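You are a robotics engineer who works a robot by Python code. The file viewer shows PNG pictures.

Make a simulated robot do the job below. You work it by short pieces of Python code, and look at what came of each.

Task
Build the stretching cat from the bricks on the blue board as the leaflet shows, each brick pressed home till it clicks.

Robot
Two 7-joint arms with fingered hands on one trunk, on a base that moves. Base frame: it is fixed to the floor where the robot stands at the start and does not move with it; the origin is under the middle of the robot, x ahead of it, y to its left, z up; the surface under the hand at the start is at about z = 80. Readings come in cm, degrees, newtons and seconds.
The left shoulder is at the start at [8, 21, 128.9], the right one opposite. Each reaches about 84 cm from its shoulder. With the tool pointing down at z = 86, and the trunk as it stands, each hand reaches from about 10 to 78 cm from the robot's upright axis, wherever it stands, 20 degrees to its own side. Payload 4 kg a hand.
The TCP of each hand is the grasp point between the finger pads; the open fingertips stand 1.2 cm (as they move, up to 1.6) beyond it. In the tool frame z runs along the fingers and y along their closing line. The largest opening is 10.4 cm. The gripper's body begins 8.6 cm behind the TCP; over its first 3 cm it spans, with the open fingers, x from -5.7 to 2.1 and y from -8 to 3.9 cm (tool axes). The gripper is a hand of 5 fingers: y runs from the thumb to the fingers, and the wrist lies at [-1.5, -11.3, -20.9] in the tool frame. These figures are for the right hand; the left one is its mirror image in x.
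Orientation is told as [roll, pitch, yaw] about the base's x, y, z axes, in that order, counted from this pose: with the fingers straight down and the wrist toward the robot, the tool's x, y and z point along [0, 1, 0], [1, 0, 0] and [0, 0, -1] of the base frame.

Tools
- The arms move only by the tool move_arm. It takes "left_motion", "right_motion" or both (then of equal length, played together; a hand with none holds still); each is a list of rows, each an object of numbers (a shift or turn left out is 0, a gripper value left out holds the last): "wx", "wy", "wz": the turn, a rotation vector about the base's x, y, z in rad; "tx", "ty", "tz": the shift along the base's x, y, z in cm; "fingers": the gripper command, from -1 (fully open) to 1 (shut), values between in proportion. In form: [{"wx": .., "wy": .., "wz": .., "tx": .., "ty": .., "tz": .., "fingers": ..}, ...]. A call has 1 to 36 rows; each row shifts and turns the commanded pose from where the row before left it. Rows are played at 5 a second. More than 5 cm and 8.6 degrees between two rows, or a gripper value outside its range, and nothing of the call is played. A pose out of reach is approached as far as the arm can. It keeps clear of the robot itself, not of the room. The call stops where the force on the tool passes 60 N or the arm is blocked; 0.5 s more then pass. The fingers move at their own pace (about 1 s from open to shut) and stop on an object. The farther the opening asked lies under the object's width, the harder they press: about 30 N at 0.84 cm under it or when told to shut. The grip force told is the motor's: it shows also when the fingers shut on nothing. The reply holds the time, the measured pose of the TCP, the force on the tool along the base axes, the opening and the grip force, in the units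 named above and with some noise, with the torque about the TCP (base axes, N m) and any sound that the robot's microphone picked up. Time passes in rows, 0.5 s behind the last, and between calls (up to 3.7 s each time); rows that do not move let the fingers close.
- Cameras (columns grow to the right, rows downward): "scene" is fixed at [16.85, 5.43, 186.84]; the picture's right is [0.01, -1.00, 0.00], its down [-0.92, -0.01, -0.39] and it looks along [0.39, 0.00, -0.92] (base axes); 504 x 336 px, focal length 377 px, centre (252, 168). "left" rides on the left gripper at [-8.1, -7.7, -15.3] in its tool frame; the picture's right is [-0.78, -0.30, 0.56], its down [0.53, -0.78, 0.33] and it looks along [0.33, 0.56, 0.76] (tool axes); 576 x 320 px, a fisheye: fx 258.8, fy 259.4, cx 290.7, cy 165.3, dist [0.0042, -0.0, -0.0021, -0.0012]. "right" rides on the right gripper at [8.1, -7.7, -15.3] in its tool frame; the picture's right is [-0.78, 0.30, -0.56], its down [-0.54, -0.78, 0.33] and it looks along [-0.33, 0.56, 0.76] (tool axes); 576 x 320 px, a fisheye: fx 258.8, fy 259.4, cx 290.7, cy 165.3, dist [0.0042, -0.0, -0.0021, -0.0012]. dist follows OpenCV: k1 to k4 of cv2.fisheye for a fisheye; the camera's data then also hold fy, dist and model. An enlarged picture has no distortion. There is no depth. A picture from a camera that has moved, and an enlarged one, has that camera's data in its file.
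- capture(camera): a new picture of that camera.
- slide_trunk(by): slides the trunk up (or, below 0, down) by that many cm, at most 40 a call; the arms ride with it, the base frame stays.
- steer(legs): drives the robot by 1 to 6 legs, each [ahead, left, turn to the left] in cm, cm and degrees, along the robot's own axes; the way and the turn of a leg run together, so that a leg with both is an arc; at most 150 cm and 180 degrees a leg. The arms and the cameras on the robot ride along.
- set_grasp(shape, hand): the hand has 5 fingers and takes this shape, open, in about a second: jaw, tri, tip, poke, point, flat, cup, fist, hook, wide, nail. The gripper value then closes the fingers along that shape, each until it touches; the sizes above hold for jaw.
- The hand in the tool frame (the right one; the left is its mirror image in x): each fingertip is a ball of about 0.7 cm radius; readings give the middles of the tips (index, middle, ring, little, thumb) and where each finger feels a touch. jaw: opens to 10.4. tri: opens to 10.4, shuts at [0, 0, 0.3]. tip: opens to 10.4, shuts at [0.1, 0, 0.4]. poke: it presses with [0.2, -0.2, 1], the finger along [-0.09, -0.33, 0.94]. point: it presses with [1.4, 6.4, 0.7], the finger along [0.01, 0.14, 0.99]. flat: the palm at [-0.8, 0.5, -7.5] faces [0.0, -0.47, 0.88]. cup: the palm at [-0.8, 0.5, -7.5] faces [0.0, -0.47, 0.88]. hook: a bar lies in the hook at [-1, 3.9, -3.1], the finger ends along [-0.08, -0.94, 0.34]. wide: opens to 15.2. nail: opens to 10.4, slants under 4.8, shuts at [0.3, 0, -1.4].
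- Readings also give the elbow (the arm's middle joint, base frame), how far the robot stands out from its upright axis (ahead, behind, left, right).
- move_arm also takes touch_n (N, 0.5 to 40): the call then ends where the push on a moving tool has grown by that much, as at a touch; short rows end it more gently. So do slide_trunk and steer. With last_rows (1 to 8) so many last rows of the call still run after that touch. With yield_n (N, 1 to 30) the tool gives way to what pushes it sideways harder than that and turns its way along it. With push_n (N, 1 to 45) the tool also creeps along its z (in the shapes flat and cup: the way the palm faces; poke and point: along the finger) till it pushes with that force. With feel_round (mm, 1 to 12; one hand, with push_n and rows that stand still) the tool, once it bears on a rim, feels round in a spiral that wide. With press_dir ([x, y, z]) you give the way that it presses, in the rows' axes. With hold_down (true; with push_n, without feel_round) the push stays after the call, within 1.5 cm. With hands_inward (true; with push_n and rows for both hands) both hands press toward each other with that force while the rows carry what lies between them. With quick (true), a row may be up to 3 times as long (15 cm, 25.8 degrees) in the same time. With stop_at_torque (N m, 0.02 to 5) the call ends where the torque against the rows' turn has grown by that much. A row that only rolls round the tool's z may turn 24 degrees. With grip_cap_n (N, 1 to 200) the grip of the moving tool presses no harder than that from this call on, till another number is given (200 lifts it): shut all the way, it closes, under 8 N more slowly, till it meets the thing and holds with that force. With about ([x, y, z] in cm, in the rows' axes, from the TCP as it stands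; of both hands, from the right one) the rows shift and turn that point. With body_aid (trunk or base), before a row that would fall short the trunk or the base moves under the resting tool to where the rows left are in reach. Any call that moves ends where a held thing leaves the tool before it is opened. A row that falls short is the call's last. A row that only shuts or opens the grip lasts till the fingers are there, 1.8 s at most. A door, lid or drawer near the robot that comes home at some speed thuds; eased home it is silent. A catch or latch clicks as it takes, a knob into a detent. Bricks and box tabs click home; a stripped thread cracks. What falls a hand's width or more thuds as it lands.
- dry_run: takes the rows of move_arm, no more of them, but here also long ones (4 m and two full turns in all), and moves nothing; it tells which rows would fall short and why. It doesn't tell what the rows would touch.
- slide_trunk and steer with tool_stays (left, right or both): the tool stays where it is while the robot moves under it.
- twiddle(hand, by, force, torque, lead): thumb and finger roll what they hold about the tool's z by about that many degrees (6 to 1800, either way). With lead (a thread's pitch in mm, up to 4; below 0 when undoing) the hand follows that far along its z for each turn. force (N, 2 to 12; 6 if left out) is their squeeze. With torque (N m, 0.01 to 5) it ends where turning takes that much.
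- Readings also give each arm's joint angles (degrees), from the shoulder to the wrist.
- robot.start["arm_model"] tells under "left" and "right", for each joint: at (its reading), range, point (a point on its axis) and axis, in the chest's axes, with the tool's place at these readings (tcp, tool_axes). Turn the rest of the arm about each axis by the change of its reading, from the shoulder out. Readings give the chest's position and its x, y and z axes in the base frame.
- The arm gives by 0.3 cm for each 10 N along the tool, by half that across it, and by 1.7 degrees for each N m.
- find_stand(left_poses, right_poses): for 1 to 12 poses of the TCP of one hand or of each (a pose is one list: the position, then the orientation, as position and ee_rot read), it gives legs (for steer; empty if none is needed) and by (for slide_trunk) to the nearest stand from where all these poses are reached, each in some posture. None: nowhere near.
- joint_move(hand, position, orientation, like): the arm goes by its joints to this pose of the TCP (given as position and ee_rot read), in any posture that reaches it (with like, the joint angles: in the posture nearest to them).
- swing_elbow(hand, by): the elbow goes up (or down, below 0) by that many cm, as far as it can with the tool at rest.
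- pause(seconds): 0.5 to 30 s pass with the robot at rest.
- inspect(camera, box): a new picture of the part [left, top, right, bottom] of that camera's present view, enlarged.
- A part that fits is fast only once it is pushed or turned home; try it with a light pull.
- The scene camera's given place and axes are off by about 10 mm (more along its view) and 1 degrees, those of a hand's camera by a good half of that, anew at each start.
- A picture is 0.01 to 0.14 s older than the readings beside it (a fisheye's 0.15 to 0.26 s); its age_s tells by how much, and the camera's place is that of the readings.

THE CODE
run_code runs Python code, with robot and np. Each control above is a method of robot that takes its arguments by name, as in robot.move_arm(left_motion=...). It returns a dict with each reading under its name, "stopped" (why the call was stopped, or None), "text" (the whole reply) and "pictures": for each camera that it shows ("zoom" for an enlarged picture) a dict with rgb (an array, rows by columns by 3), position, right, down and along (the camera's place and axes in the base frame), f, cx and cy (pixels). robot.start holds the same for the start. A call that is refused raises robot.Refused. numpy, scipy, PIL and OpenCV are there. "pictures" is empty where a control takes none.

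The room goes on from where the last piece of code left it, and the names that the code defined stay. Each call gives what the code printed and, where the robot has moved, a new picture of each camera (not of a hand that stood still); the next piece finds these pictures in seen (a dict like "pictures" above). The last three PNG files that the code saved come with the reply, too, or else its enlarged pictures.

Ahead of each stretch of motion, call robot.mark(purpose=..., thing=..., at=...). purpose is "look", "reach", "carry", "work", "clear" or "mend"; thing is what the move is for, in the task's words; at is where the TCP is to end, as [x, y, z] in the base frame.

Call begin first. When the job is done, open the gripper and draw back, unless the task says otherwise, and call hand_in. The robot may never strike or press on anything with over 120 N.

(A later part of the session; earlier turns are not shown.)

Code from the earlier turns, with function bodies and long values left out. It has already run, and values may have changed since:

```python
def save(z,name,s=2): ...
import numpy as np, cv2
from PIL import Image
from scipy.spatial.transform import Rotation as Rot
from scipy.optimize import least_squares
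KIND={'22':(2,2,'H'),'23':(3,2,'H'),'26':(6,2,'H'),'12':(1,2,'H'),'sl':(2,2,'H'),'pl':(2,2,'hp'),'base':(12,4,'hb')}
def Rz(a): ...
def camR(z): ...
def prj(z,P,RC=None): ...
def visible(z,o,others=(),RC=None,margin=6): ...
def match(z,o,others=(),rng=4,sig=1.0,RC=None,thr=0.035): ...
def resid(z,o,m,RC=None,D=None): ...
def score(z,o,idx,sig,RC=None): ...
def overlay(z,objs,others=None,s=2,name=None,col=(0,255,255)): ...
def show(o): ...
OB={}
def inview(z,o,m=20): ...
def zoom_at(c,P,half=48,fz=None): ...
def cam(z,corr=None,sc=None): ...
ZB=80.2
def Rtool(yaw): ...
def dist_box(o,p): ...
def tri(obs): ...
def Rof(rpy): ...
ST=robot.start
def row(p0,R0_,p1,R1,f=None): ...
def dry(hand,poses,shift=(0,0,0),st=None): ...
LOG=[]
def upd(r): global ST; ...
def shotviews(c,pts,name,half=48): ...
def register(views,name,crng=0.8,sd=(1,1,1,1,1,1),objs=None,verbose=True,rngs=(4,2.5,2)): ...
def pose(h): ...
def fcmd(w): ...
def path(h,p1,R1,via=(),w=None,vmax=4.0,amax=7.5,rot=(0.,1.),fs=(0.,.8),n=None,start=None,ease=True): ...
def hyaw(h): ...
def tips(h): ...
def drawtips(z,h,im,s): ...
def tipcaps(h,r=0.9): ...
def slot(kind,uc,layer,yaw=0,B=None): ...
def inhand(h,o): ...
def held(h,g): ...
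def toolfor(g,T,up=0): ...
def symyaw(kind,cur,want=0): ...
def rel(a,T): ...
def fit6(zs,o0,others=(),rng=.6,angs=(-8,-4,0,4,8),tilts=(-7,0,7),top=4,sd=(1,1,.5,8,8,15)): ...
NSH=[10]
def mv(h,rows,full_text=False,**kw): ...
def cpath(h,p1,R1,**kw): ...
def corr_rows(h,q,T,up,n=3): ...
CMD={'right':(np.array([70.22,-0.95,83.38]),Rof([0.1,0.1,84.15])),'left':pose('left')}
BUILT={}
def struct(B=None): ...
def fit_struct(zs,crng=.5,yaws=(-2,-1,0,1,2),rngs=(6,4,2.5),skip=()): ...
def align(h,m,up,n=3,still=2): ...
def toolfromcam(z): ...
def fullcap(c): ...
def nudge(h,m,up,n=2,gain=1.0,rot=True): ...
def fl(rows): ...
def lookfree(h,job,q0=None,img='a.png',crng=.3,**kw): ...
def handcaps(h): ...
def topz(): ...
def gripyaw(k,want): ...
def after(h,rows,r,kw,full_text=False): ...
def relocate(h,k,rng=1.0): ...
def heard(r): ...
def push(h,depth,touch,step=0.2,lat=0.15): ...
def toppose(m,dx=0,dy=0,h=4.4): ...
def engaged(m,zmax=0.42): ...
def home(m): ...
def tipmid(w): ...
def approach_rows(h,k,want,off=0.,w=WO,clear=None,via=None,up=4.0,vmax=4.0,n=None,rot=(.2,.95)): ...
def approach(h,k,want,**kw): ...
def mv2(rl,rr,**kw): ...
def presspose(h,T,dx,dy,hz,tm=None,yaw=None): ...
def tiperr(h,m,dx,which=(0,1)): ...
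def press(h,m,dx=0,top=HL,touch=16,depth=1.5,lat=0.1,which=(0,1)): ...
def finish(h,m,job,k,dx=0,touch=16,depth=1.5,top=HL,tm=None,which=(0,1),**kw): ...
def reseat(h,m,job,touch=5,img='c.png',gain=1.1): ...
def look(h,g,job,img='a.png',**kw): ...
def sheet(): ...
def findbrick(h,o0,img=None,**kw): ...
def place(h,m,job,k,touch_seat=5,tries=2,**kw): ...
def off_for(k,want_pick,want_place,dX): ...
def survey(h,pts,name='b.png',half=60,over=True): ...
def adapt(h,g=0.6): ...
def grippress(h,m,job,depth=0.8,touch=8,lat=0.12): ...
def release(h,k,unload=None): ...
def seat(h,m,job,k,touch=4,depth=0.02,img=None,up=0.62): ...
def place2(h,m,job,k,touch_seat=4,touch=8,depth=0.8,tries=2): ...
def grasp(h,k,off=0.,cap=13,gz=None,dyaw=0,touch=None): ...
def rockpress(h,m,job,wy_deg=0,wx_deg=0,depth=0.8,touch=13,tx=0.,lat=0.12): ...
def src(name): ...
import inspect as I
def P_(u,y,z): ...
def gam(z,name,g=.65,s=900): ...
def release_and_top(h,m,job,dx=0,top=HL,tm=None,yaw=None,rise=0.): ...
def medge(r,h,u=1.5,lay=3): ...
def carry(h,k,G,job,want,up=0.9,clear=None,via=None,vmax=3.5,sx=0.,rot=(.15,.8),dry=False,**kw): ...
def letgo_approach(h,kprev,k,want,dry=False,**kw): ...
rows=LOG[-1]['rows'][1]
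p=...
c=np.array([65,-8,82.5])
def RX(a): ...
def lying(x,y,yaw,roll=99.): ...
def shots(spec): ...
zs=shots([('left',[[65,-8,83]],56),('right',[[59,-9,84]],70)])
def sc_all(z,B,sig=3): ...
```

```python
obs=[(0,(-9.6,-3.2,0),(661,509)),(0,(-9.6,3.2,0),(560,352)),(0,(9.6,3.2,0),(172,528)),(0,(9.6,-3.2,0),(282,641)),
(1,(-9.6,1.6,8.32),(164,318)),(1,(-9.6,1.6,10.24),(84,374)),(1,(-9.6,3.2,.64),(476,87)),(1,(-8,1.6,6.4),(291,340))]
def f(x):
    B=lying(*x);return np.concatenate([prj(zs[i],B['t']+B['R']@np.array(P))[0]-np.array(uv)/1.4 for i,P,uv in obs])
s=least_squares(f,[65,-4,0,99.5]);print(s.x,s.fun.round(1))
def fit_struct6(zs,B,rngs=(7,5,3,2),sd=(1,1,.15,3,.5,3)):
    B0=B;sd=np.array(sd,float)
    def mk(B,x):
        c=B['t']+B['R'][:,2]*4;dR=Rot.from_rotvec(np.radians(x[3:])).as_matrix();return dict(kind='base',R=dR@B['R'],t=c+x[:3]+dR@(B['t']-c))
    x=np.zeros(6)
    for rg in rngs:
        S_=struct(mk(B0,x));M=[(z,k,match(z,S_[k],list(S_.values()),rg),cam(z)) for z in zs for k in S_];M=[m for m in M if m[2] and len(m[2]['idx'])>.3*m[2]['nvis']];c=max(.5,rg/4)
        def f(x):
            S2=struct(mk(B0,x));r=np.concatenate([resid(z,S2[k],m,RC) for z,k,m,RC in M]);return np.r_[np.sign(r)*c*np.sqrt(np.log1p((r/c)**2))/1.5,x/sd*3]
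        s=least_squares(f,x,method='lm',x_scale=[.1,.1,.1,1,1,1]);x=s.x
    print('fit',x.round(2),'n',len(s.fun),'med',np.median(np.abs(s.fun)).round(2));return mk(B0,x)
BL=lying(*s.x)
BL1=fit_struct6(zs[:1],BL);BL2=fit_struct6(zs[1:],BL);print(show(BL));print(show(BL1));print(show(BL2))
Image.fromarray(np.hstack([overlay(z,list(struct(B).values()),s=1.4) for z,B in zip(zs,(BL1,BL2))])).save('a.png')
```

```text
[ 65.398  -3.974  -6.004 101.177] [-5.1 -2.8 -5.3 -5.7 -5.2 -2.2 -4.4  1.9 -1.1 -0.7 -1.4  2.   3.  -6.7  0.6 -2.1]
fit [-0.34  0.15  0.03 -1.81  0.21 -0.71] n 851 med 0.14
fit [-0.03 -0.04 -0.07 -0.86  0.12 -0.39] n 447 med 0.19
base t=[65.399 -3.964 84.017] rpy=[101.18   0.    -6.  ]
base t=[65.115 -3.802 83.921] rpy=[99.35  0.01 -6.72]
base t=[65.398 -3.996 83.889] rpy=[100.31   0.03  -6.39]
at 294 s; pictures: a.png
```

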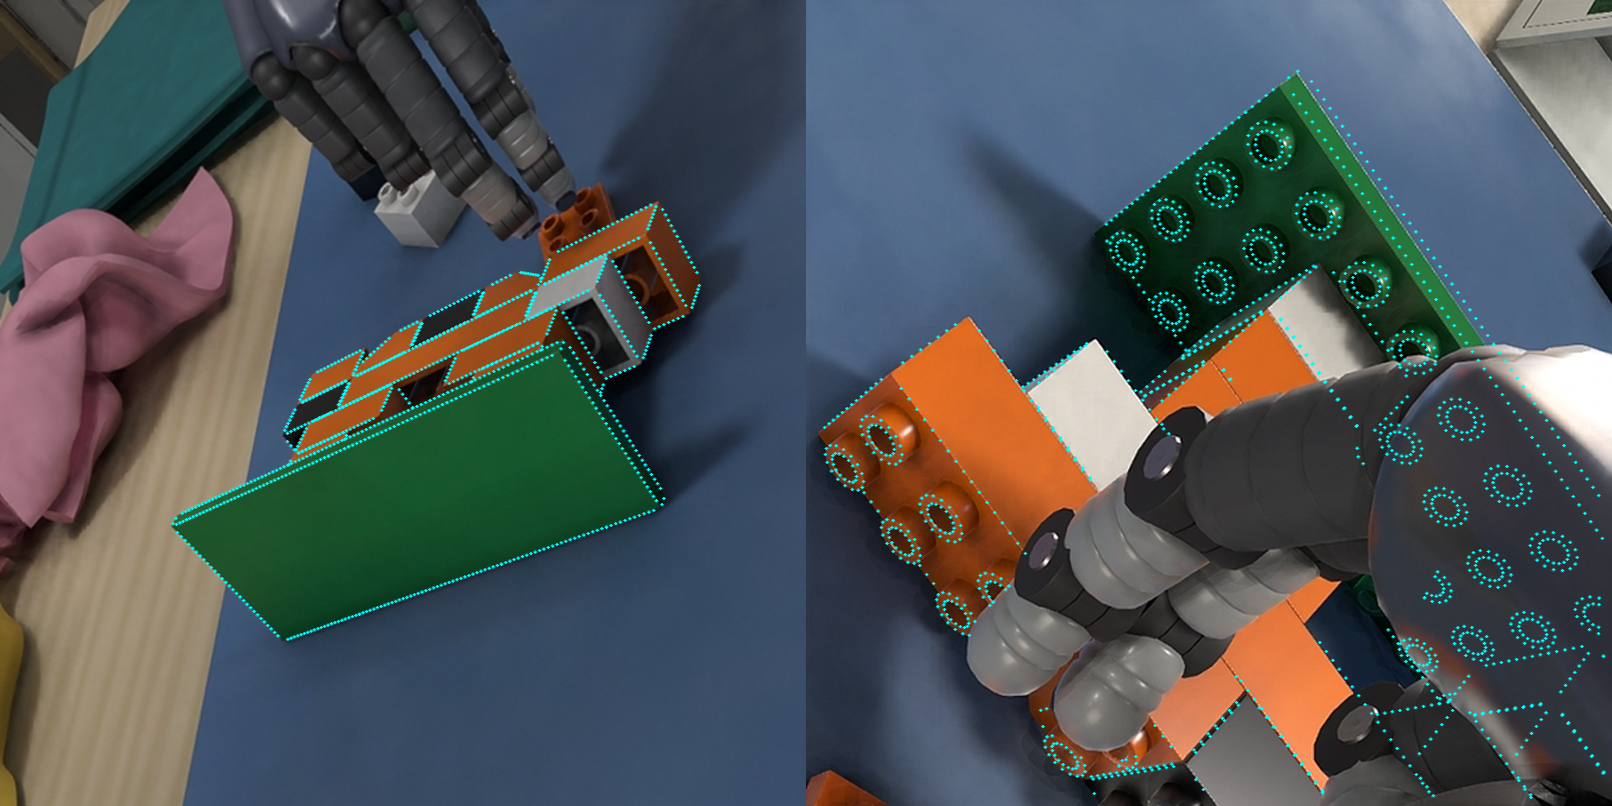

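```python
BL=dict(kind='base',t=np.array([65.33,-3.93,83.95]),R=Rz(-6.5)@RX(99.5))
AM=robot.start['arm_model']
def FK(hh,q,chest=None):
    M=AM[hh];c=np.array(ST['chest position']) if chest is None else chest
    R=np.eye(3);t=np.zeros(3);pts=[]
    for i in range(7):
        a=np.array(M['axis'][i]);p=np.array(M['point'][i]);pts.append(R@p+t+c)
        Ri=Rot.from_rotvec(a/np.linalg.norm(a)*np.radians(q[i]-M['at'][i])).as_matrix();t=R@(p-Ri@p)+t;R=R@Ri
    return R@np.array(M['tcp'])+t+c,R@np.array(M['tool_axes']).T,np.array(pts)
for hh in('left','right'):
    p,R,pts=FK(hh,ST[hh+'_joint angles']);print(hh,p,pose(hh)[0],np.degrees(Rot.from_matrix(R@pose(hh)[1].T).magnitude()),pts.round(1).tolist())
def IK(hh,p,R,q0,chest=None,wq=.02):
    rg=np.array(AM[hh]['range']);q0=np.clip(q0,rg[:,0]+1.1,rg[:,1]-1.1)
    def f(q):
        a,b,_=FK(hh,q,chest);return np.r_[a-p,np.degrees(Rot.from_matrix(b@R.T).as_rotvec())*.3,wq*(q-q0)/10,0.05*((q-rg.mean(1))/(np.ptp(rg,axis=1)/2))**4]
    s=least_squares(f,q0,bounds=(rg[:,0]+1,rg[:,1]-1));return s.x,np.linalg.norm(s.fun[:6])
def grasp_rel(al,yt=.7,ht=2.08,X=4.8):
    a=np.radians(al);Rg=np.array([[0,np.sin(a),-np.cos(a)],[1,0,0],[0,-np.cos(a),-np.sin(a)]]).T
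    return np.array([X,yt,ht+.64])-Rg@np.array([0,-.2,.35]),Rg
def arc(s,B0=BL,e1=(65.3,-4.2),yaw1=0):
    e0=B0['t']+B0['R']@np.array([0,-3.19,0.]);R=Rz(-6.5+(yaw1+6.5)*s)@RX(99.5*(1-s));e=e0+s*(np.r_[e1,ZB]-e0)
    return dict(kind='base',R=R,t=e+R@np.array([0,3.19,0]))
rng=np.random.default_rng(0)
for hh in ('left','right'):
    rg=np.array(AM[hh]['range']);pg,Rg=grasp_rel(30)
    for s_ in (0,.5,1):
        B=arc(s_);p=B['t']+B['R']@pg;R=B['R']@Rg;sol=[]
        for i in range(14):
            q,e=IK(hh,p,R,rng.uniform(rg[:,0],rg[:,1]),wq=0)
            if e<.3 and not any(np.abs(q-x).max()<15 for x in sol):sol.append(q)
        print(hh,s_,p.round(1));[print('    ',q.round(0),'elbow',FK(hh,q)[2][3].round(0),'wrist',FK(hh,q)[2][5].round(0)) for q in sol]
```

```text
left [42.925 31.632 97.22 ] [44.943 31.552 96.91 ] 1.3769511047050986 [[25.2, 16.1, 135.9], [25.3, 16.1, 128.9], [22.7, 24.5, 130.8], [15.2, 43.4, 136.4], [22.9, 41.8, 130.5], [39.0, 42.6, 118.0], [40.9, 38.8, 112.5]]
right [ 58.614 -18.358  85.708] [ 60.478 -18.389  84.894] 1.3828526208484424 [[25.2, -25.9, 135.9], [25.3, -25.9, 128.9], [28.3, -26.2, 120.4], [33.5, -26.6, 100.0], [42.6, -27.4, 103.5], [62.7, -29.0, 106.7], [61.7, -24.9, 101.1]]
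left 0 [70.  -7.5 84.5]
     [ 106.  -56.  -90.   45.   57.   51. -144.] elbow [ 31.  -8. 112.] wrist [ 57. -18. 102.]
     [-60.  39.  31.  43. -71. -71.  34.] elbow [ 34.   0. 105.] wrist [ 57. -18. 102.]
     [ -26.   68. -120.   43. -133.   79. -107.] elbow [ 52.   5. 119.] wrist [ 57. -18. 102.]
     [ -64.   41.   42.   43.  100.   67. -147.] elbow [ 33.  -1. 106.] wrist [ 57. -18. 102.]
     [-52.  38.  11.  43. -59. -75.  36.] elbow [ 36.   3. 104.] wrist [ 57. -18. 102.]
left 0.5 [70.4 -3.6 85.9]
     [  22.   68. -115.   81. -151.   46.  -87.] elbow [ 51.  28. 119.] wrist [ 59.   2. 106.]
     [106. -44. -90.  81. 156.  51. 162.] elbow [ 30.  -4. 107.] wrist [ 59.   2. 106.]
     [-34.  17.  15.  81.  -6. -60.  20.] elbow [ 32.  12. 100.] wrist [ 59.   2. 106.]
     [106. -44. -90.  81. -24. -51. -18.] elbow [ 30.  -4. 107.] wrist [ 59.   2. 106.]
     [-65.  70. 118.  81. 148.  38. 128.] elbow [ 36. -11. 120.] wrist [ 59.   2. 106.]
     [ 11.  22. -46.  81.   4. -61.  37.] elbow [ 35.  19. 101.] wrist [ 59.   2. 106.]
left 1 [70.3 -0.  83.7]
     [ -7.  11.  16.  62.  69. -53. -22.] elbow [30. 15. 99.] wrist [59. 19. 93.]
     [  4.  11.   1.  62.  72. -51. -21.] elbow [30. 16. 99.] wrist [59. 19. 93.]
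     [  50.   46. -114.   62.   -1.   18.  118.] elbow [ 39.  34. 109.] wrist [59. 19. 93.]
     [  41.   56. -129.   62. -129.  -23.  -94.] elbow [ 44.  34. 114.] wrist [59. 19. 93.]
     [-22.  64. 144.  62. 159.  77. 104.] elbow [ 51.   5. 118.] wrist [59. 19. 93.]
right 0 [70.  -7.5 84.5]
     [106. -25. -90.  80.  21. -50. -11.] elbow [ 27. -13. 102.] wrist [ 57. -20. 100.]
     [  29.   70. -136.   80.  158.   25.   -8.] elbow [ 50. -41. 121.] wrist [ 57. -21. 100.]
     [ 106.  -25.  -90.   80. -159.   50.  168.] elbow [ 27. -13. 102.] wrist [ 57. -20. 100.]
     [  52.   26.  -89.   80. -151.   30. -129.] elbow [ 32. -37. 102.] wrist [ 57. -21. 100.]
     [ 21.   8. -35.  80.  30. -40.  22.] elbow [ 28. -28.  99.] wrist [ 57. -21. 100.]
     [ -7.   7.  -3.  80.  29. -42.  17.] elbow [ 27. -26.  99.] wrist [ 57. -21. 100.]
     [  7.   7. -19.  80.  29. -41.  19.] elbow [ 28. -27.  99.] wrist [ 57. -21. 100.]
right 0.5 [70.4 -3.6 85.9]
     [-55.  30.  29.  67. -41. -69.  33.] elbow [ 33. -15. 102.] wrist [ 59.  -1. 107.]
     [ 104.  -48. -100.   67.  -68.  -50.   17.] elbow [ 29.  -4. 109.] wrist [ 59.  -1. 107.]
     [ -60.   31.   38.   67.  135.   66. -150.] elbow [ 32. -13. 103.] wrist [ 59.  -1. 107.]
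right 1 [70.3 -0.  83.7]
at 294 s; pictures: none, as the robot has not moved
```

```python
AL=31;pg,Rg=grasp_rel(AL)
def toolat(B,back=0.): R=B['R']@Rg;return B['t']+B['R']@pg-R[:,2]*back,R
pPre,RPre=toolat(BL,5.5);print(pPre,np.degrees(Rot.from_matrix(RPre@CMD['left'][1].T).as_rotvec()))
def longrows(poses,start):
    p0,R0_=start;rows=[]
    for p,R in poses:
        d=p-p0;w=Rot.from_matrix(R@R0_.T).as_rotvec();rows.append(dict(tx=d[0],ty=d[1],tz=d[2],wx=w[0],wy=w[1],wz=w[2]));p0,R0_=p,R
    return fl(rows)
from scipy.spatial.transform import Slerp
def mixR(A,B,s): return Rot.from_rotvec(Rot.from_matrix(B@A.T).as_rotvec()*s).as_matrix()@A
pl0,Rl0=CMD['left'];pr0,Rr0=CMD['right'];pPark=np.array([55,-44,96.])
PL_=[(np.array([52,14,99.]),mixR(Rl0,RPre,.45)),(np.array([64,-8,97.]),mixR(Rl0,RPre,.85)),(pPre,RPre),toolat(BL)]+[toolat(arc(s)) for s in (.25,.5,.75,1)]+[toolat(arc(1),5)]
PR_=[(pr0+[0,-8,8],Rtool(100)),(pPark,Rtool(90))]+[(pPark,Rtool(90))]*(len(PL_)-2)
d=robot.dry_run(left_motion=longrows(PL_,CMD['left']),right_motion=longrows(PR_,CMD['right']));print(d['text']);print(d.keys())
```

```text
[ 69.551 -11.051  88.64 ] [ 34.308 -24.497  56.136]
left hand would fall short: row 1, 2, 3 (row 1: the arm would meet the robot's body; short by 19.1 cm and 32.0 degrees; another posture of the arm reaches the last pose; with body_aid the robot looks for a place from which the rows are in reach)
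left fingertips at the last pose, as now bent (base frame): [[73.3, 3.4, 86.8], [73.3, 4.4, 85.3], [69.6, 10.3, 87.0], [69.5, 11.4, 86.4], [67.2, 4.0, 86.1]]
right fingertips at the last pose, as now bent (base frame): [[54.2, -41.0, 95.5], [55.9, -41.1, 95.5], [57.6, -44.8, 101.5], [58.8, -44.9, 102.1], [55.1, -47.3, 95.6]]
dict_keys(['stopped', 'text', 'left hand would fall short', 'left fingertips at the last pose, as now bent (base frame)', 'right fingertips at the last pose, as now bent (base frame)', 'pictures'])
at 294 s; pictures: scene
```

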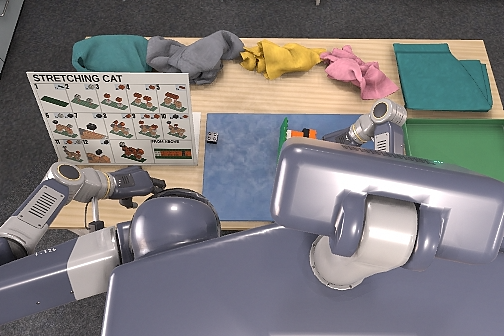

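```python
tail=[(pPre,RPre),toolat(BL)]+[toolat(arc(s)) for s in (.25,.5,.75,1)]+[toolat(arc(1),5)]
opts={'A':[(np.array([52,24,100.]),Rtool(-20)),(np.array([60,8,99.]),Rtool(-6)),(np.array([66,-8,96.]),mixR(Rtool(-6),RPre,.7))],
'B':[(np.array([47,30,100.]),Rtool(-5)),(np.array([56,12,99.]),Rtool(-6)),(np.array([66,-8,96.]),mixR(Rtool(-6),RPre,.7))],
'C':[(np.array([56,24,99.]),Rtool(-65)),(np.array([63,8,98.]),Rtool(-45)),(np.array([67,-8,96.]),mixR(Rtool(-20),RPre,.7))],
'D':[(np.array([54,26,96.]),Rtool(-45)),(np.array([63,10,95.]),Rtool(-15)),(np.array([67,-8,94.]),mixR(Rtool(-6),RPre,.7))]}
for n,o in opts.items():
    PL_=o+tail;PR_=[(pr0+[0,-8,8],Rtool(100)),(pPark,Rtool(90))]+[(pPark,Rtool(90))]*(len(PL_)-2)
    d=robot.dry_run(left_motion=longrows(PL_,CMD['left']),right_motion=longrows(PR_,CMD['right']));print(n,d['text'].split('\n')[0])
q0=np.array(ST['left_joint angles']);off3=pose('left')[0]-FK('left',q0)[0]
for like in ([-50,38,11,45,-59,-75,36],[-26,68,-120,43,47,-79,73],[-26,68,-120,43,-133,79,-107]):
    q1,e=IK('left',pPre-[2,0,-.6],RPre,np.array(like,float));print(q1.round(),round(e,2))
    for s in np.linspace(0,1,9):
        p,R,pts=FK('left',q0+s*(q1-q0));print('    ',(p+off3).round(0),'z',R[:,2].round(1),'wrist',(pts[5]+off3).round(0),'elb',(pts[3]+off3).round(0))
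```

```text
A left hand would fall short: row 1, 2 (row 1: the arm would meet the robot's body; short by 10.8 cm and 46.0 degrees; another posture of the arm reaches the last pose; with body_aid the robot looks for a place from which the rows are in reach)
B left hand would fall short: row 1, 2, 3, 4, 5, 6 (row 1: the arm would meet the robot's body; short by 4.1 cm and 61.0 degrees; another posture of the arm reaches the last pose; with body_aid the robot looks for a place from which the rows are in reach)
C left hand would fall short: row 2 (row 2: the arm would meet the robot's body; short by 14.1 cm and 16.0 degrees; another posture of the arm reaches the last pose; with body_aid the robot looks for a place from which the rows are in reach)
D left hand would fall short: row 2 (row 2: the arm would meet the robot's body; short by 17.2 cm and 28.0 degrees; another posture of the arm reaches the last pose; with body_aid the robot looks for a place from which the rows are in reach)
[-57.  41.  10.  47. -58. -84.  33.] 0.0
     [45. 32. 97.] z [ 0. -0. -1.] wrist [ 41.  43. 118.] elb [ 17.  43. 136.]
     [59. 31. 99.] z [ 0.2  0.2 -1. ] wrist [ 54.  37. 122.] elb [ 27.  46. 132.]
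     [ 73.  25. 105.] z [ 0.4  0.3 -0.8] wrist [ 63.  29. 127.] elb [ 38.  44. 127.]
     [ 83.  16. 112.] z [ 0.6  0.4 -0.7] wrist [ 69.  19. 131.] elb [ 47.  38. 123.]
     [ 88.   7. 116.] z [ 0.6  0.4 -0.7] wrist [ 71.  10. 133.] elb [ 52.  29. 119.]
     [ 89.  -0. 115.] z [ 0.5  0.3 -0.8] wrist [ 72.   2. 131.] elb [ 54.  19. 115.]
     [ 86.  -6. 108.] z [ 0.3  0.4 -0.9] wrist [ 71.  -7. 125.] elb [ 51.  10. 111.]
     [ 79. -10.  98.] z [ 0.1  0.5 -0.9] wrist [ 66. -16. 117.] elb [ 45.   4. 108.]
     [ 70. -11.  89.] z [ 0.1  0.6 -0.8] wrist [ 57. -22. 106.] elb [ 37.   1. 105.]
[ -29.   73. -116.   47.   49.  -87.   72.] 0.0
     [45. 32. 97.] z [ 0. -0. -1.] wrist [ 41.  43. 118.] elb [ 17.  43. 136.]
     [48. 31. 95.] z [-0.2  0.1 -1. ] wrist [ 50.  40. 117.] elb [ 26.  45. 134.]
     [53. 30. 93.] z [-0.3  0.2 -0.9] wrist [ 58.  36. 116.] elb [ 34.  45. 133.]
     [58. 28. 92.] z [-0.4  0.4 -0.8] wrist [ 64.  28. 115.] elb [ 43.  42. 131.]
     [63. 23. 91.] z [-0.4  0.6 -0.7] wrist [ 69.  19. 114.] elb [ 50.  36. 129.]
     [67. 16. 90.] z [-0.4  0.6 -0.7] wrist [ 70.   8. 112.] elb [ 55.  29. 127.]
     [70.  8. 89.] z [-0.3  0.7 -0.6] wrist [ 69.  -3. 110.] elb [ 57.  20. 125.]
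     [71. -1. 89.] z [-0.2  0.7 -0.7] wrist [ 64. -13. 108.] elb [ 57.  12. 123.]
     [ 70. -11.  89.] z [ 0.1  0.6 -0.8] wrist [ 57. -22. 106.] elb [ 54.   3. 121.]
[ -30.   73. -117.   47. -130.   87. -107.] 0.0
     [45. 32. 97.] z [ 0. -0. -1.] wrist [ 41.  43. 118.] elb [ 17.  43. 136.]
     [58. 40. 95.] z [ 0.4  0.5 -0.8] wrist [ 50.  41. 117.] elb [ 26.  45. 134.]
     [ 75.  36. 100.] z [ 0.9  0.3 -0.3] wrist [ 58.  36. 116.] elb [ 34.  45. 133.]
     [ 84.  20. 105.] z [ 1.  -0.3  0.1] wrist [ 64.  28. 115.] elb [ 43.  42. 131.]
     [ 81.   0. 105.] z [ 0.5 -0.9  0.1] wrist [ 69.  19. 113.] elb [ 50.  36. 129.]
     [ 70. -11.  98.] z [-0.3 -1.  -0.2] wrist [ 70.   8. 112.] elb [ 55.  29. 127.]
     [ 62. -12.  89.] z [-0.7 -0.5 -0.6] wrist [ 69.  -3. 110.] elb [ 57.  20. 125.]
     [64. -9. 85.] z [-0.5  0.2 -0.8] wrist [ 64. -13. 108.] elb [ 57.  11. 123.]
     [ 70. -11.  89.] z [ 0.1  0.6 -0.8] wrist [ 57. -22. 106.] elb [ 54.   3. 121.]
at 294 s; pictures: scene
```

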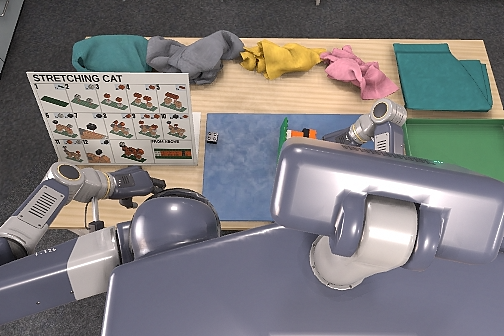

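```python
def tryp(o,tl=tail):
    PL_=o+tl;PR_=[(pr0+[0,-8,8],Rtool(100)),(pPark,Rtool(90))]+[(pPark,Rtool(90))]*(len(PL_)-2)
    return robot.dry_run(left_motion=longrows(PL_,CMD['left']),right_motion=longrows(PR_,CMD['right']))['text'].split('\n')[0][:150]
A_=np.array
opts={'E':[(A_([56,22,95.]),Rtool(-75)),(A_([62,4,94.]),Rtool(-80)),(A_([67,-6,94.]),Rtool(-40))],
'F':[(A_([54,28,92.]),Rtool(-65)),(A_([58,14,91.]),Rtool(-60)),(A_([65,2,93.]),Rtool(-30))],
'G':[(A_([56,30,93.]),Rtool(-40)),(A_([58,14,91.]),Rtool(-30)),(A_([65,2,93.]),Rtool(-10))],
'H':[(A_([50,30,88.]),Rtool(-50)),(A_([55,16,88.]),Rtool(-30)),(A_([63,4,93.]),Rtool(-10))],
'I':[(A_([58,30,100.]),Rtool(-65)),(A_([66,12,100.]),Rtool(-65)),(A_([70,-4,96.]),Rtool(-30))]}
for n,o in opts.items():print(n,tryp(o))
L0=A_([62.5,21.7,80.]);L1=A_([76.6,21.7,106.5])
def leafd(P):
    d=L1-L0;t=np.clip((P-L0)@d/(d@d),0,1);q=L0+t[...,None]*d;q[...,1]=np.clip(P[...,1],21.7,58);return np.linalg.norm(P-q,axis=-1)
HP=A_([[0,3,1],[0,-3,1],[0,6,-5],[0,-7,-7],[5,0,-8],[-8.1,-7.7,-15.3],[-11,-9,-17],[1.5,-11.3,-20.9],[0,3,-13]])
for tgt,yw in (((48,8,99),-6),((45,15,98),-10),((44,24,97),-20),((52,0,98),-6),((56,-6,97),-6)):
    q1,e=IK('left',A_(tgt)-off3,Rtool(yw),A_([-20,15,5,100,-10,-85,25.]));dm=99;dev=0;zm=999
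    for s in np.linspace(0,1,21):
        p,R,pts=FK('left',q0+s*(q1-q0));P=p+off3+HP@R.T;dm=min(dm,leafd(P).min());zm=min(zm,P[:,2].min());dev=max(dev,np.linalg.norm(p+off3-(pl0+s*(A_(tgt)-pl0))))
    print(tgt,q1.round(),round(e,2),'leaf',round(dm,1),'zmin',round(zm,1),'dev',round(dev,1))
```

```text
E left hand would fall short: row 3, 4, 5, 6, 7, 8 (row 3: joint 3, 5 at its end (1 is at the shoulder); short by 4.5 cm and 16.0 degrees; another postu
F left hand would fall short: row 3, 4, 5, 6, 7, 8 (row 3: the arm would meet the robot's body; short by 12.5 cm and 26.0 degrees; another posture of th
G left hand would fall short: row 2, 3, 4, 5, 6, 7, 8 (row 2: the arm would meet the robot's body; short by 9.8 cm and 6.0 degrees; another posture of t
H left hand would fall short: row 2, 3, 4, 5, 6, 7, 8 (row 2: joint 3, 5 at its end (1 is at the shoulder); short by 7.5 cm and 10.0 degrees; another po
I left hand would fall short: row 3 (row 3: the arm would meet the robot's body; short by 17.0 cm and 35.0 degrees; another posture of the arm reaches t
(48, 8, 99) [-28. -22.  -2. 146. -14. -90.  19.] 0.0 leaf 16.6 zmin 95.9 dev 34.5
(45, 15, 98) [-21. -43.  29. 146.  26. -71.  -6.] 1.44 leaf 16.3 zmin 95.9 dev 42.0
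(44, 24, 97) [  6. -24.  48. 137.  52. -98. -51.] 0.0 leaf 16.0 zmin 95.9 dev 40.1
(52, 0, 98) [-35.  -3. -10. 131. -22. -97.  30.] 0.0 leaf 15.1 zmin 95.9 dev 28.8
(56, -6, 97) [-38.   9. -11. 116. -22. -97.  35.] 0.0 leaf 12.9 zmin 95.9 dev 26.4
at 294 s; pictures: scene
```

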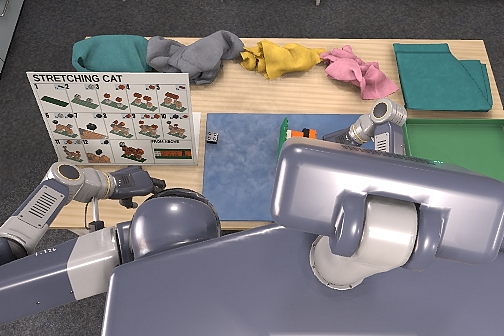

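```python
for tgt,mx in (((58,-8,96),.5),((60,-10,95),.8),((62,-12,94),1),((56,-10,96),.8)):
    Rt=mixR(Rtool(-6),RPre,mx);q1,e=IK('left',A_(tgt)-off3,Rt,A_([-45,20,0,90,-40,-90,35.]));dm=99;dev=0;zm=999;u_=(A_(tgt)-pl0)/np.linalg.norm(A_(tgt)-pl0)
    for s in np.linspace(0,1,21):
        p,R,pts=FK('left',q0+s*(q1-q0));P=p+off3+HP@R.T;dm=min(dm,leafd(P).min());zm=min(zm,P[:,2].min());dev=max(dev,np.linalg.norm(np.cross(p+off3-pl0,u_)))
    print(tgt,q1.round(),round(e,2),'leaf',round(dm,1),'zmin',round(zm,1),'dev',round(dev,1),'elbow',(pts[3]+off3).round(),'cam',P[5].round())
h='right';pPark=A_([56,-45,95.])
rows=cpath(h,pPark,Rtool(90),via=[pr0+[0,-1,7.5]],rot=(.3,.9))
p=pr0.copy()
for x in rows[:4]:p=p+[x['tx'],x['ty'],x['tz']];print(p.round(1))
d=robot.dry_run(right_motion=rows);print(d['text'])
if d['text'].startswith('every'):
    robot.mark(purpose='mend',thing='tipped cat: right hand out of the way',at=pPark.tolist());r=mv(h,rows)
```

```text
(58, -8, 96) [ -54.   20.   -4.   98.  -39. -104.   30.] 0.0 leaf 9.0 zmin 95.1 dev 19.8 elbow [ 33.   9. 100.] cam [ 49. -20. 108.]
(60, -10, 95) [ -56.   28.   -6.   81.  -46. -104.   29.] 0.0 leaf 5.5 zmin 94.2 dev 23.3 elbow [ 35.   6. 101.] cam [ 51. -24. 104.]
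(62, -12, 94) [ -57.   35.   -7.   66.  -49. -103.   31.] 0.0 leaf 2.8 zmin 93.2 dev 27.0 elbow [ 37.   3. 103.] cam [ 53. -27. 100.]
(56, -10, 96) [ -60.   26.   -7.   87.  -47. -110.   30.] 0.0 leaf 7.1 zmin 95.2 dev 22.9 elbow [ 34.   6. 101.] cam [ 47. -24. 105.]
[ 60.5 -18.3  85.9]
[ 60.5 -18.6  88. ]
[ 60.3 -19.9  91.2]
[ 59.8 -23.4  92.9]
every row is in reach
right fingertips at the last pose, as now bent (base frame): [[55.3, -42.0, 94.5], [57.0, -42.1, 94.5], [58.6, -45.8, 100.5], [59.8, -45.9, 101.1], [56.1, -48.3, 94.6]]
  right t 296.9 p [56.16, -45.06, 94.89] err [ 0.16 -0.06 -0.11] [-0.  -0.   0.3] rot [0.0, 0.0, 90.3] F [-0.1, 0.5, 0.1] T [0.02, -0.03, 0.0] w 4.7 g 0.1
     tips [0.72, 3.11, 0.38] [-0.92, 2.99, 0.44] [0.09, -3.19, 0.32]
at 297 s; pictures: scene, right
```

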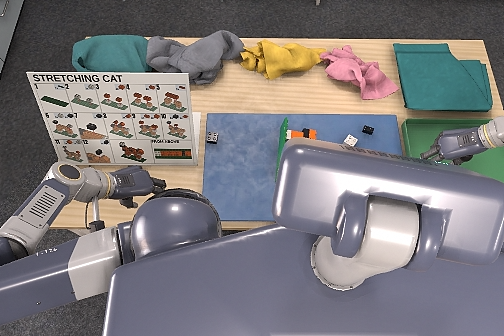

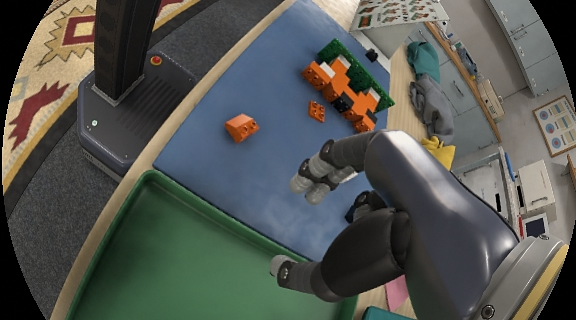

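```python
h='left';tgt=A_([56,-5,97.])
q1,e=IK('left',tgt-off3,Rtool(-6),A_([-38,9,-11,116,-22,-97,35.]));print(q1.round(),e)
robot.mark(purpose='mend',thing='tipped cat: reach for its rear leg',at=pPre.tolist())
try:
    r=upd(robot.joint_move(hand='left',position=tgt.tolist(),orientation=[0,0,-6],like=q1.round(1).tolist()))
    print(r['text']);CMD['left']=(tgt,Rtool(-6))
    d=robot.dry_run(left_motion=longrows([(A_([66,-13.5,93.]),mixR(Rtool(-6),RPre,.85))]+tail,CMD['left']));print(d['text'])
except robot.Refused as ex: print('refused',ex)
```

```text
[-37.   7. -10. 118. -22. -97.  33.] 0.00010550412142903982
t: 302.5
left_position: [56.08, -5.06, 97.0]
left_ee_rot: [0.1, -0.1, -6.2]
left_contact_force: [0.5, -0.3, -0.5]
left_wrist_torque: [0.01, 0.03, -0.03]
left_gripper_width: 4.7
left_grip_force: 0.1
left_shape: tri
left_fingertips: [[-0.95, 2.96, 0.49], [0.93, 2.98, 0.27], [2.49, -0.74, -5.59], [3.6, -0.85, -6.19], [0.01, -3.11, 0.31]]
left_joint angles: [-36.1, 6.5, -12.1, 119.0, -22.8, -95.8, 34.0]
left_elbow: [29.5, 15.41, 98.89]
right_position: [56.02, -45.1, 94.78]
right_ee_rot: [0.0, 0.0, 90.3]
right_contact_force: [0.2, 0.0, 0.3]
right_wrist_torque: [-0.03, 0.0, 0.01]
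right_gripper_width: 4.7
right_grip_force: 0.1
right_shape: tri
right_fingertips: [[0.72, 3.11, 0.38], [-0.92, 2.99, 0.44], [-2.53, -0.73, -5.55], [-3.64, -0.83, -6.28], [0.09, -3.19, 0.32]]
right_joint angles: [83.8, 52.8, -69.6, 77.7, 85.9, -106.3, -98.2]
right_elbow: [28.79, -49.54, 110.17]
trunk travel left (down, up): [-66.5, 17.5]
robot x, y, heading: [19.96, -4.93, 0.0]
stands out: [42.6, 27.0, 29.8, 56.7]
chest position: [20.23, -5.2, 129.1]
chest axes: [[1.0, -0.0002, -0.0015], [0.0002, 1.0, 0.0014], [0.0015, -0.0014, 1.0]]
every row is in reach
left fingertips at the last pose, as now bent (base frame): [[73.3, 3.5, 86.8], [73.3, 4.5, 85.3], [69.6, 10.4, 87.0], [69.5, 11.4, 86.4], [67.2, 4.0, 86.1]]
at 303 s; pictures: scene, left
```

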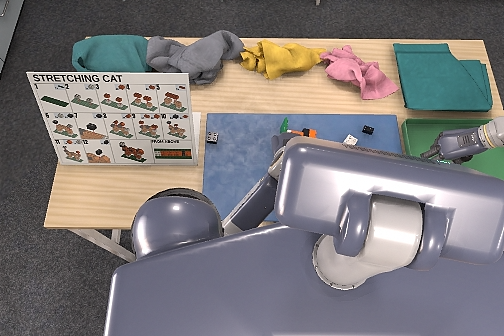

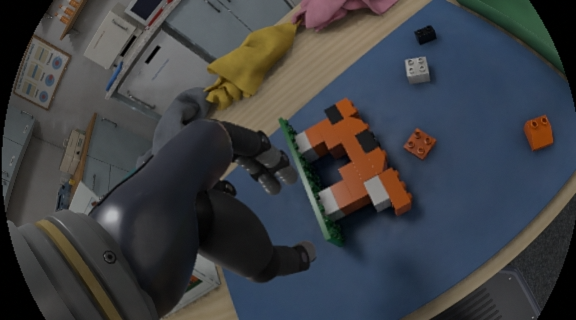

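```python
zs=shots([('left',[[65,-8,83]],80)]);BL=fit_struct6(zs,BL,sd=(1,1,.1,.3,.3,3));print(show(BL))
pPre,RPre=toolat(BL,4.0)
rows=cpath(h,pPre,RPre,via=[pPre-RPre[:,2]*4+[-1,0,0]],w=5.0,rot=(0,.8))+[{},{}]
d=robot.dry_run(left_motion=rows);print(len(rows),d['text'])
if d['text'].startswith('every'):
    r=mv(h,rows)
    def legrel(B):
        Tt=(tips(h)[[0,1,4]]-B['t'])@B['R']-[0,0,.64];return Tt
    zs=shots([('left',[BL['t']+BL['R']@[4,1.6,3.5],BL['t']+BL['R']@[-2,1.6,5]],56)]);BL=fit_struct6(zs,BL,sd=(1,1,1,1,1,3));print(show(BL))
    Image.fromarray(np.hstack([overlay(z,list(struct(BL).values()),s=1.3) for z in zs])).save('a.png')
    print('tips (X,y,h)',legrel(BL).round(2));print('tool err',toolat(BL,4)[0]-pose(h)[0],np.degrees(Rot.from_matrix(toolat(BL)[1]@pose(h)[1].T).as_rotvec()))
```

```text
fit [ 0.11  0.18  0.09 -0.08 -0.   -0.29] n 1950 med 0.19
base t=[65.463 -3.749 84.039] rpy=[99.42 -0.01 -6.79]
11 every row is in reach
left fingertips at the last pose, as now bent (base frame): [[72.7, -10.7, 86.7], [72.8, -9.4, 88.0], [68.9, -11.6, 93.5], [68.8, -11.1, 94.7], [66.7, -9.4, 87.4]]
  left t 304.8 p [69.88, -10.07, 87.66] err [ 0.12 -0.15  0.06] [-0.1  0.  -0. ] rot [40.3, 0.0, -6.8] F [-0.1, -0.2, 0.1] T [-0.01, -0.01, 0.02] w 4.96 g 0.1
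     tips [-0.98, 3.27, 0.42] [0.88, 3.18, 0.37] [0.05, -3.32, 0.3]
    | left_mean force: [-0.07, 0.02, -0.05]
fit [ 0.13  0.26 -0.12  0.18  0.26  0.06] n 1810 med 0.15
base t=[65.593 -3.492 83.929] rpy=[99.56  0.26 -6.72]
tips (X,y,h) [[8.26 3.81 5.24]
 [8.16 4.81 3.68]
 [1.66 4.41 4.43]]
tool err [ 0.058  0.333 -0.179] [ 0.04   0.311 -0.002]
at 305 s; pictures: scene, left, a.png
```

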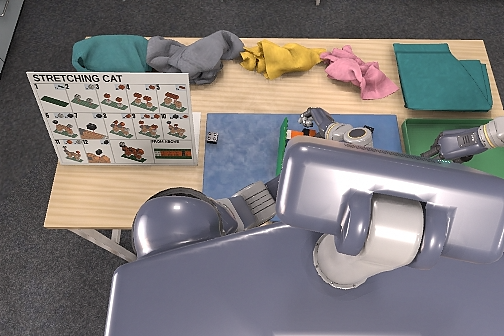

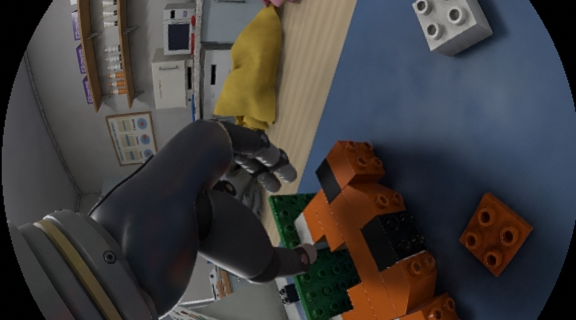

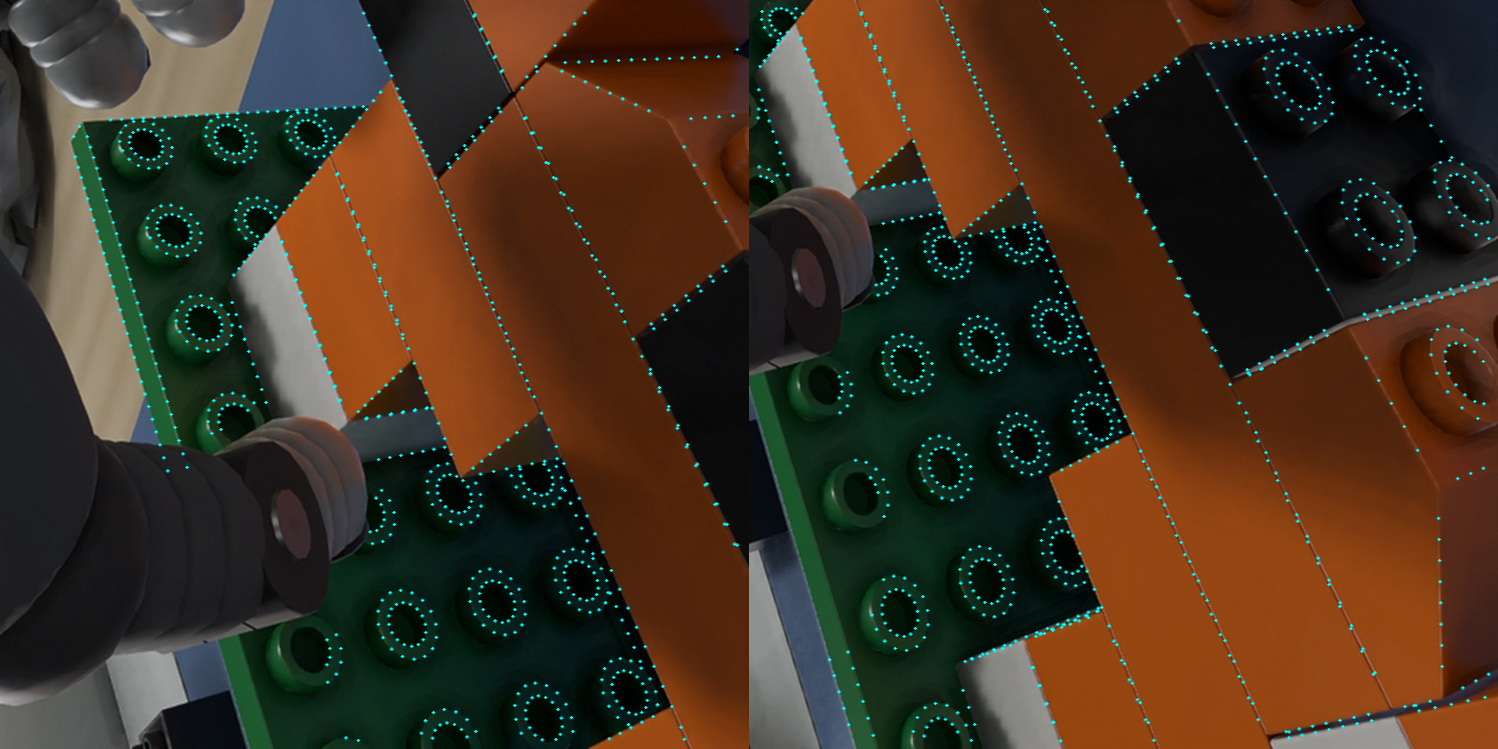

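```python
def relrows(h,p1,R1,**kw): return path(h,p1,R1,start=pose(h),**kw)
p1,R1=toolat(BL)
rows=relrows(h,p1,R1,via=[p1-R1[:,2]*2.8],n=6,rot=(0,.5))+[{},{}]
r=mv(h,rows,touch_n=2.5)
zs=shots([('left',[BL['t']+BL['R']@[4,1.6,3.5],BL['t']+BL['R']@[-2,1.6,5]],56)]);BL=fit_struct6(zs,BL,sd=(1,1,1,1,1,3));print(show(BL))
Image.fromarray(np.hstack([overlay(z,list(struct(BL).values()),s=1.3) for z in zs])).save('a.png')
print('tips (X,y,h)',legrel(BL).round(2));print('tool err',toolat(BL)[0]-pose(h)[0])
fullcap('right');gam(zoom_at('right',pose(h)[0],40),'b.png',g=.8)
```

```text
left t 307.3 p [70.15, -7.1, 84.41] err [ 0.04 -0.1   0.03] [-0.   0.1  0.1] rot [40.4, 0.4, -6.7] F [0.3, 0.4, 0.2] T [0.0, -0.01, 0.0] w 4.96 g 0.0
     tips [-0.98, 3.27, 0.42] [0.88, 3.18, 0.37] [0.05, -3.32, 0.3]
    | left_mean force: [0.25, -0.05, -0.14]
fit [-0.09 -0.03  0.06 -0.05 -0.26  0.  ] n 671 med 0.18
base t=[65.504 -3.522 83.992] rpy=[99.55  0.   -6.72]
tips (X,y,h) [[8.31 0.05 2.85]
 [8.23 1.05 1.28]
 [1.73 0.72 2.03]]
tool err [-0.052 -0.037  0.062]
at 307 s; pictures: scene, left, a.png, b.png
```

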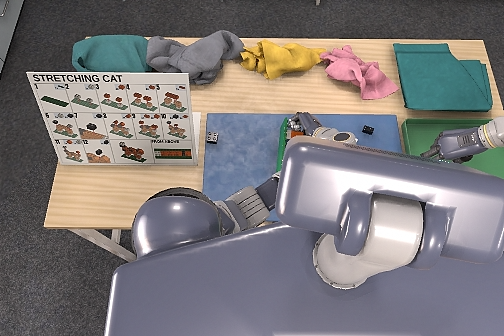

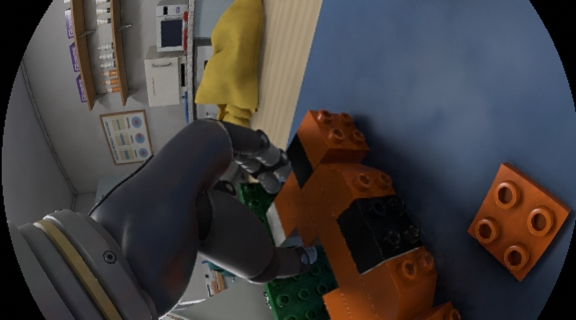

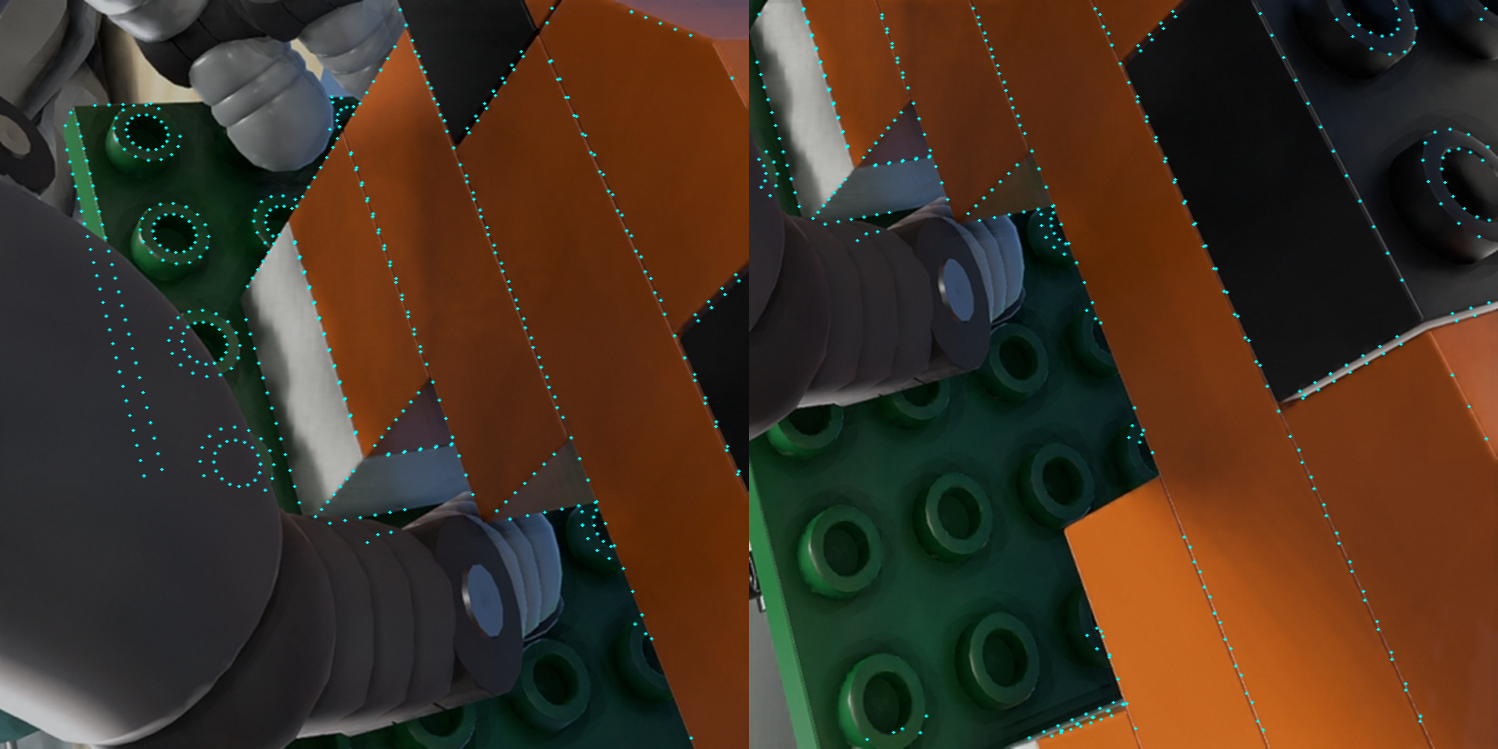

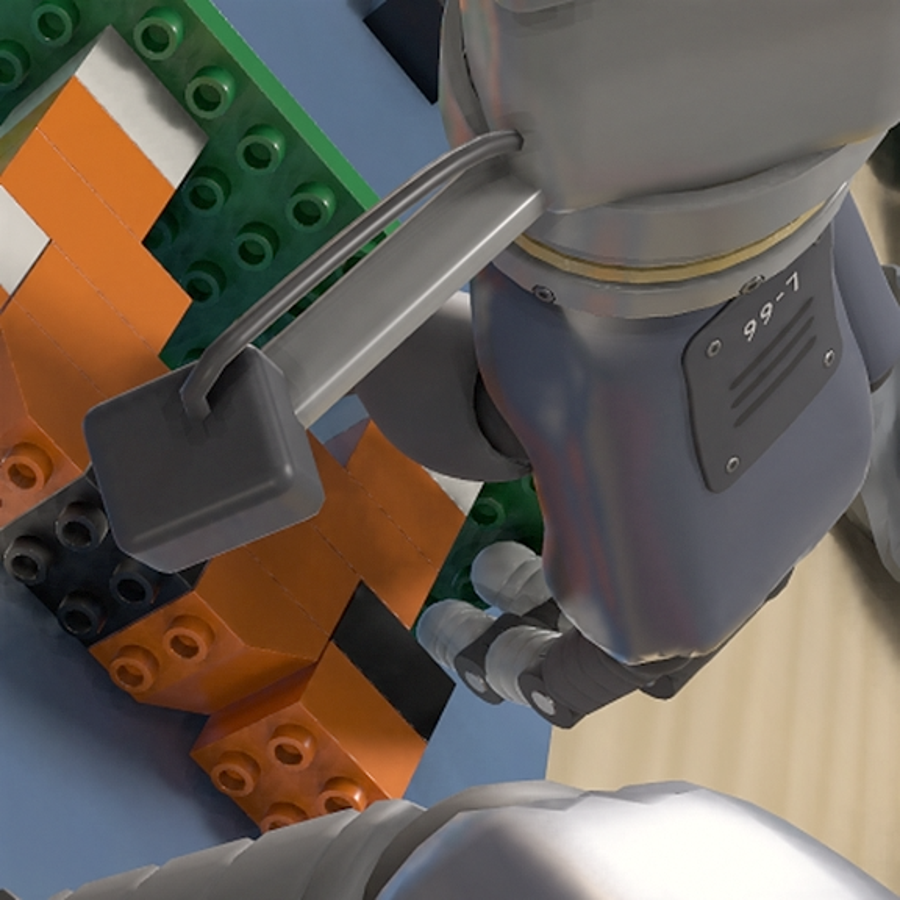

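```python
r=mv(h,fl([{'fingers':1.0,'tz':0.03,'ty':-0.06}]),grip_cap_n=16)
zs=shots([('left',[BL['t']+BL['R']@[4,1.6,3.5],BL['t']+BL['R']@[-2,1.6,5]],56)]);BL=fit_struct6(zs,BL,sd=(1,1,1,1,1,3));print(show(BL))
Image.fromarray(np.hstack([overlay(z,list(struct(BL).values()),s=1.3) for z in zs])).save('a.png')
print('tips (X,y,h)',legrel(BL).round(2))
GB=inhand(h,BL)
e0=BL['t']+BL['R']@[0,-3.19,0.];ang0=Rot.from_matrix(BL['R']).as_euler('xyz',degrees=True)
def arc2(s,lift=.45):
    R=Rot.from_euler('xyz',ang0*(1-s),degrees=True).as_matrix();e=e0+s*(A_([65.3,-4.2,ZB])-e0)+[0,0,lift*min(1,s*6+0.0)]
    return dict(kind='base',R=R,t=e+R@A_([0,3.19,0]))
def ease(t,a=.25):v=1/(1-a);return np.where(t<a,v*t*t/2/a,np.where(t>1-a,1-v*(1-t)**2/2/a,v*(t-a/2)))
ss=ease(np.arange(1,21)/20);poses=[toolfor(GB,arc2(float(s))) for s in ss]
rollrows=longrows(poses,pose(h));print(max(np.degrees(np.linalg.norm([x['wx'],x['wy'],x['wz']])) for x in rollrows),poses[-1][0]);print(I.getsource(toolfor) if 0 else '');src('toolfor')
print(robot.dry_run(left_motion=rollrows)['text'])
```

```text
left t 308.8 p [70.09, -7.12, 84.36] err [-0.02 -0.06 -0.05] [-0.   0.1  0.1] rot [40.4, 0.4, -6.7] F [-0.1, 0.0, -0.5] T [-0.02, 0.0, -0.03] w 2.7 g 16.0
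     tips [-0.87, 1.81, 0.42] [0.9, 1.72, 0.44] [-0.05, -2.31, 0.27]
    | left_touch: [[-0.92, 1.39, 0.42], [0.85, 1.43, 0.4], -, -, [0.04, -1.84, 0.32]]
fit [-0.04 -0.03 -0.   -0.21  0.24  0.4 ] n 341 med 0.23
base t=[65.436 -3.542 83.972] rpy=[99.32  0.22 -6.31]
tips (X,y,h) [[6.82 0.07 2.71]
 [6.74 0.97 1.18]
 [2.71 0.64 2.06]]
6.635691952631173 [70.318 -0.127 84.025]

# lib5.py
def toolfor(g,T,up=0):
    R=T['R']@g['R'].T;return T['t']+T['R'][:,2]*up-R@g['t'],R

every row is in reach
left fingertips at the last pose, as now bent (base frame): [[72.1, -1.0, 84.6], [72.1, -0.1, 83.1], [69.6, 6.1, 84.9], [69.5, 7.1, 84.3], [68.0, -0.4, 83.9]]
at 309 s; pictures: scene, left, a.png
```

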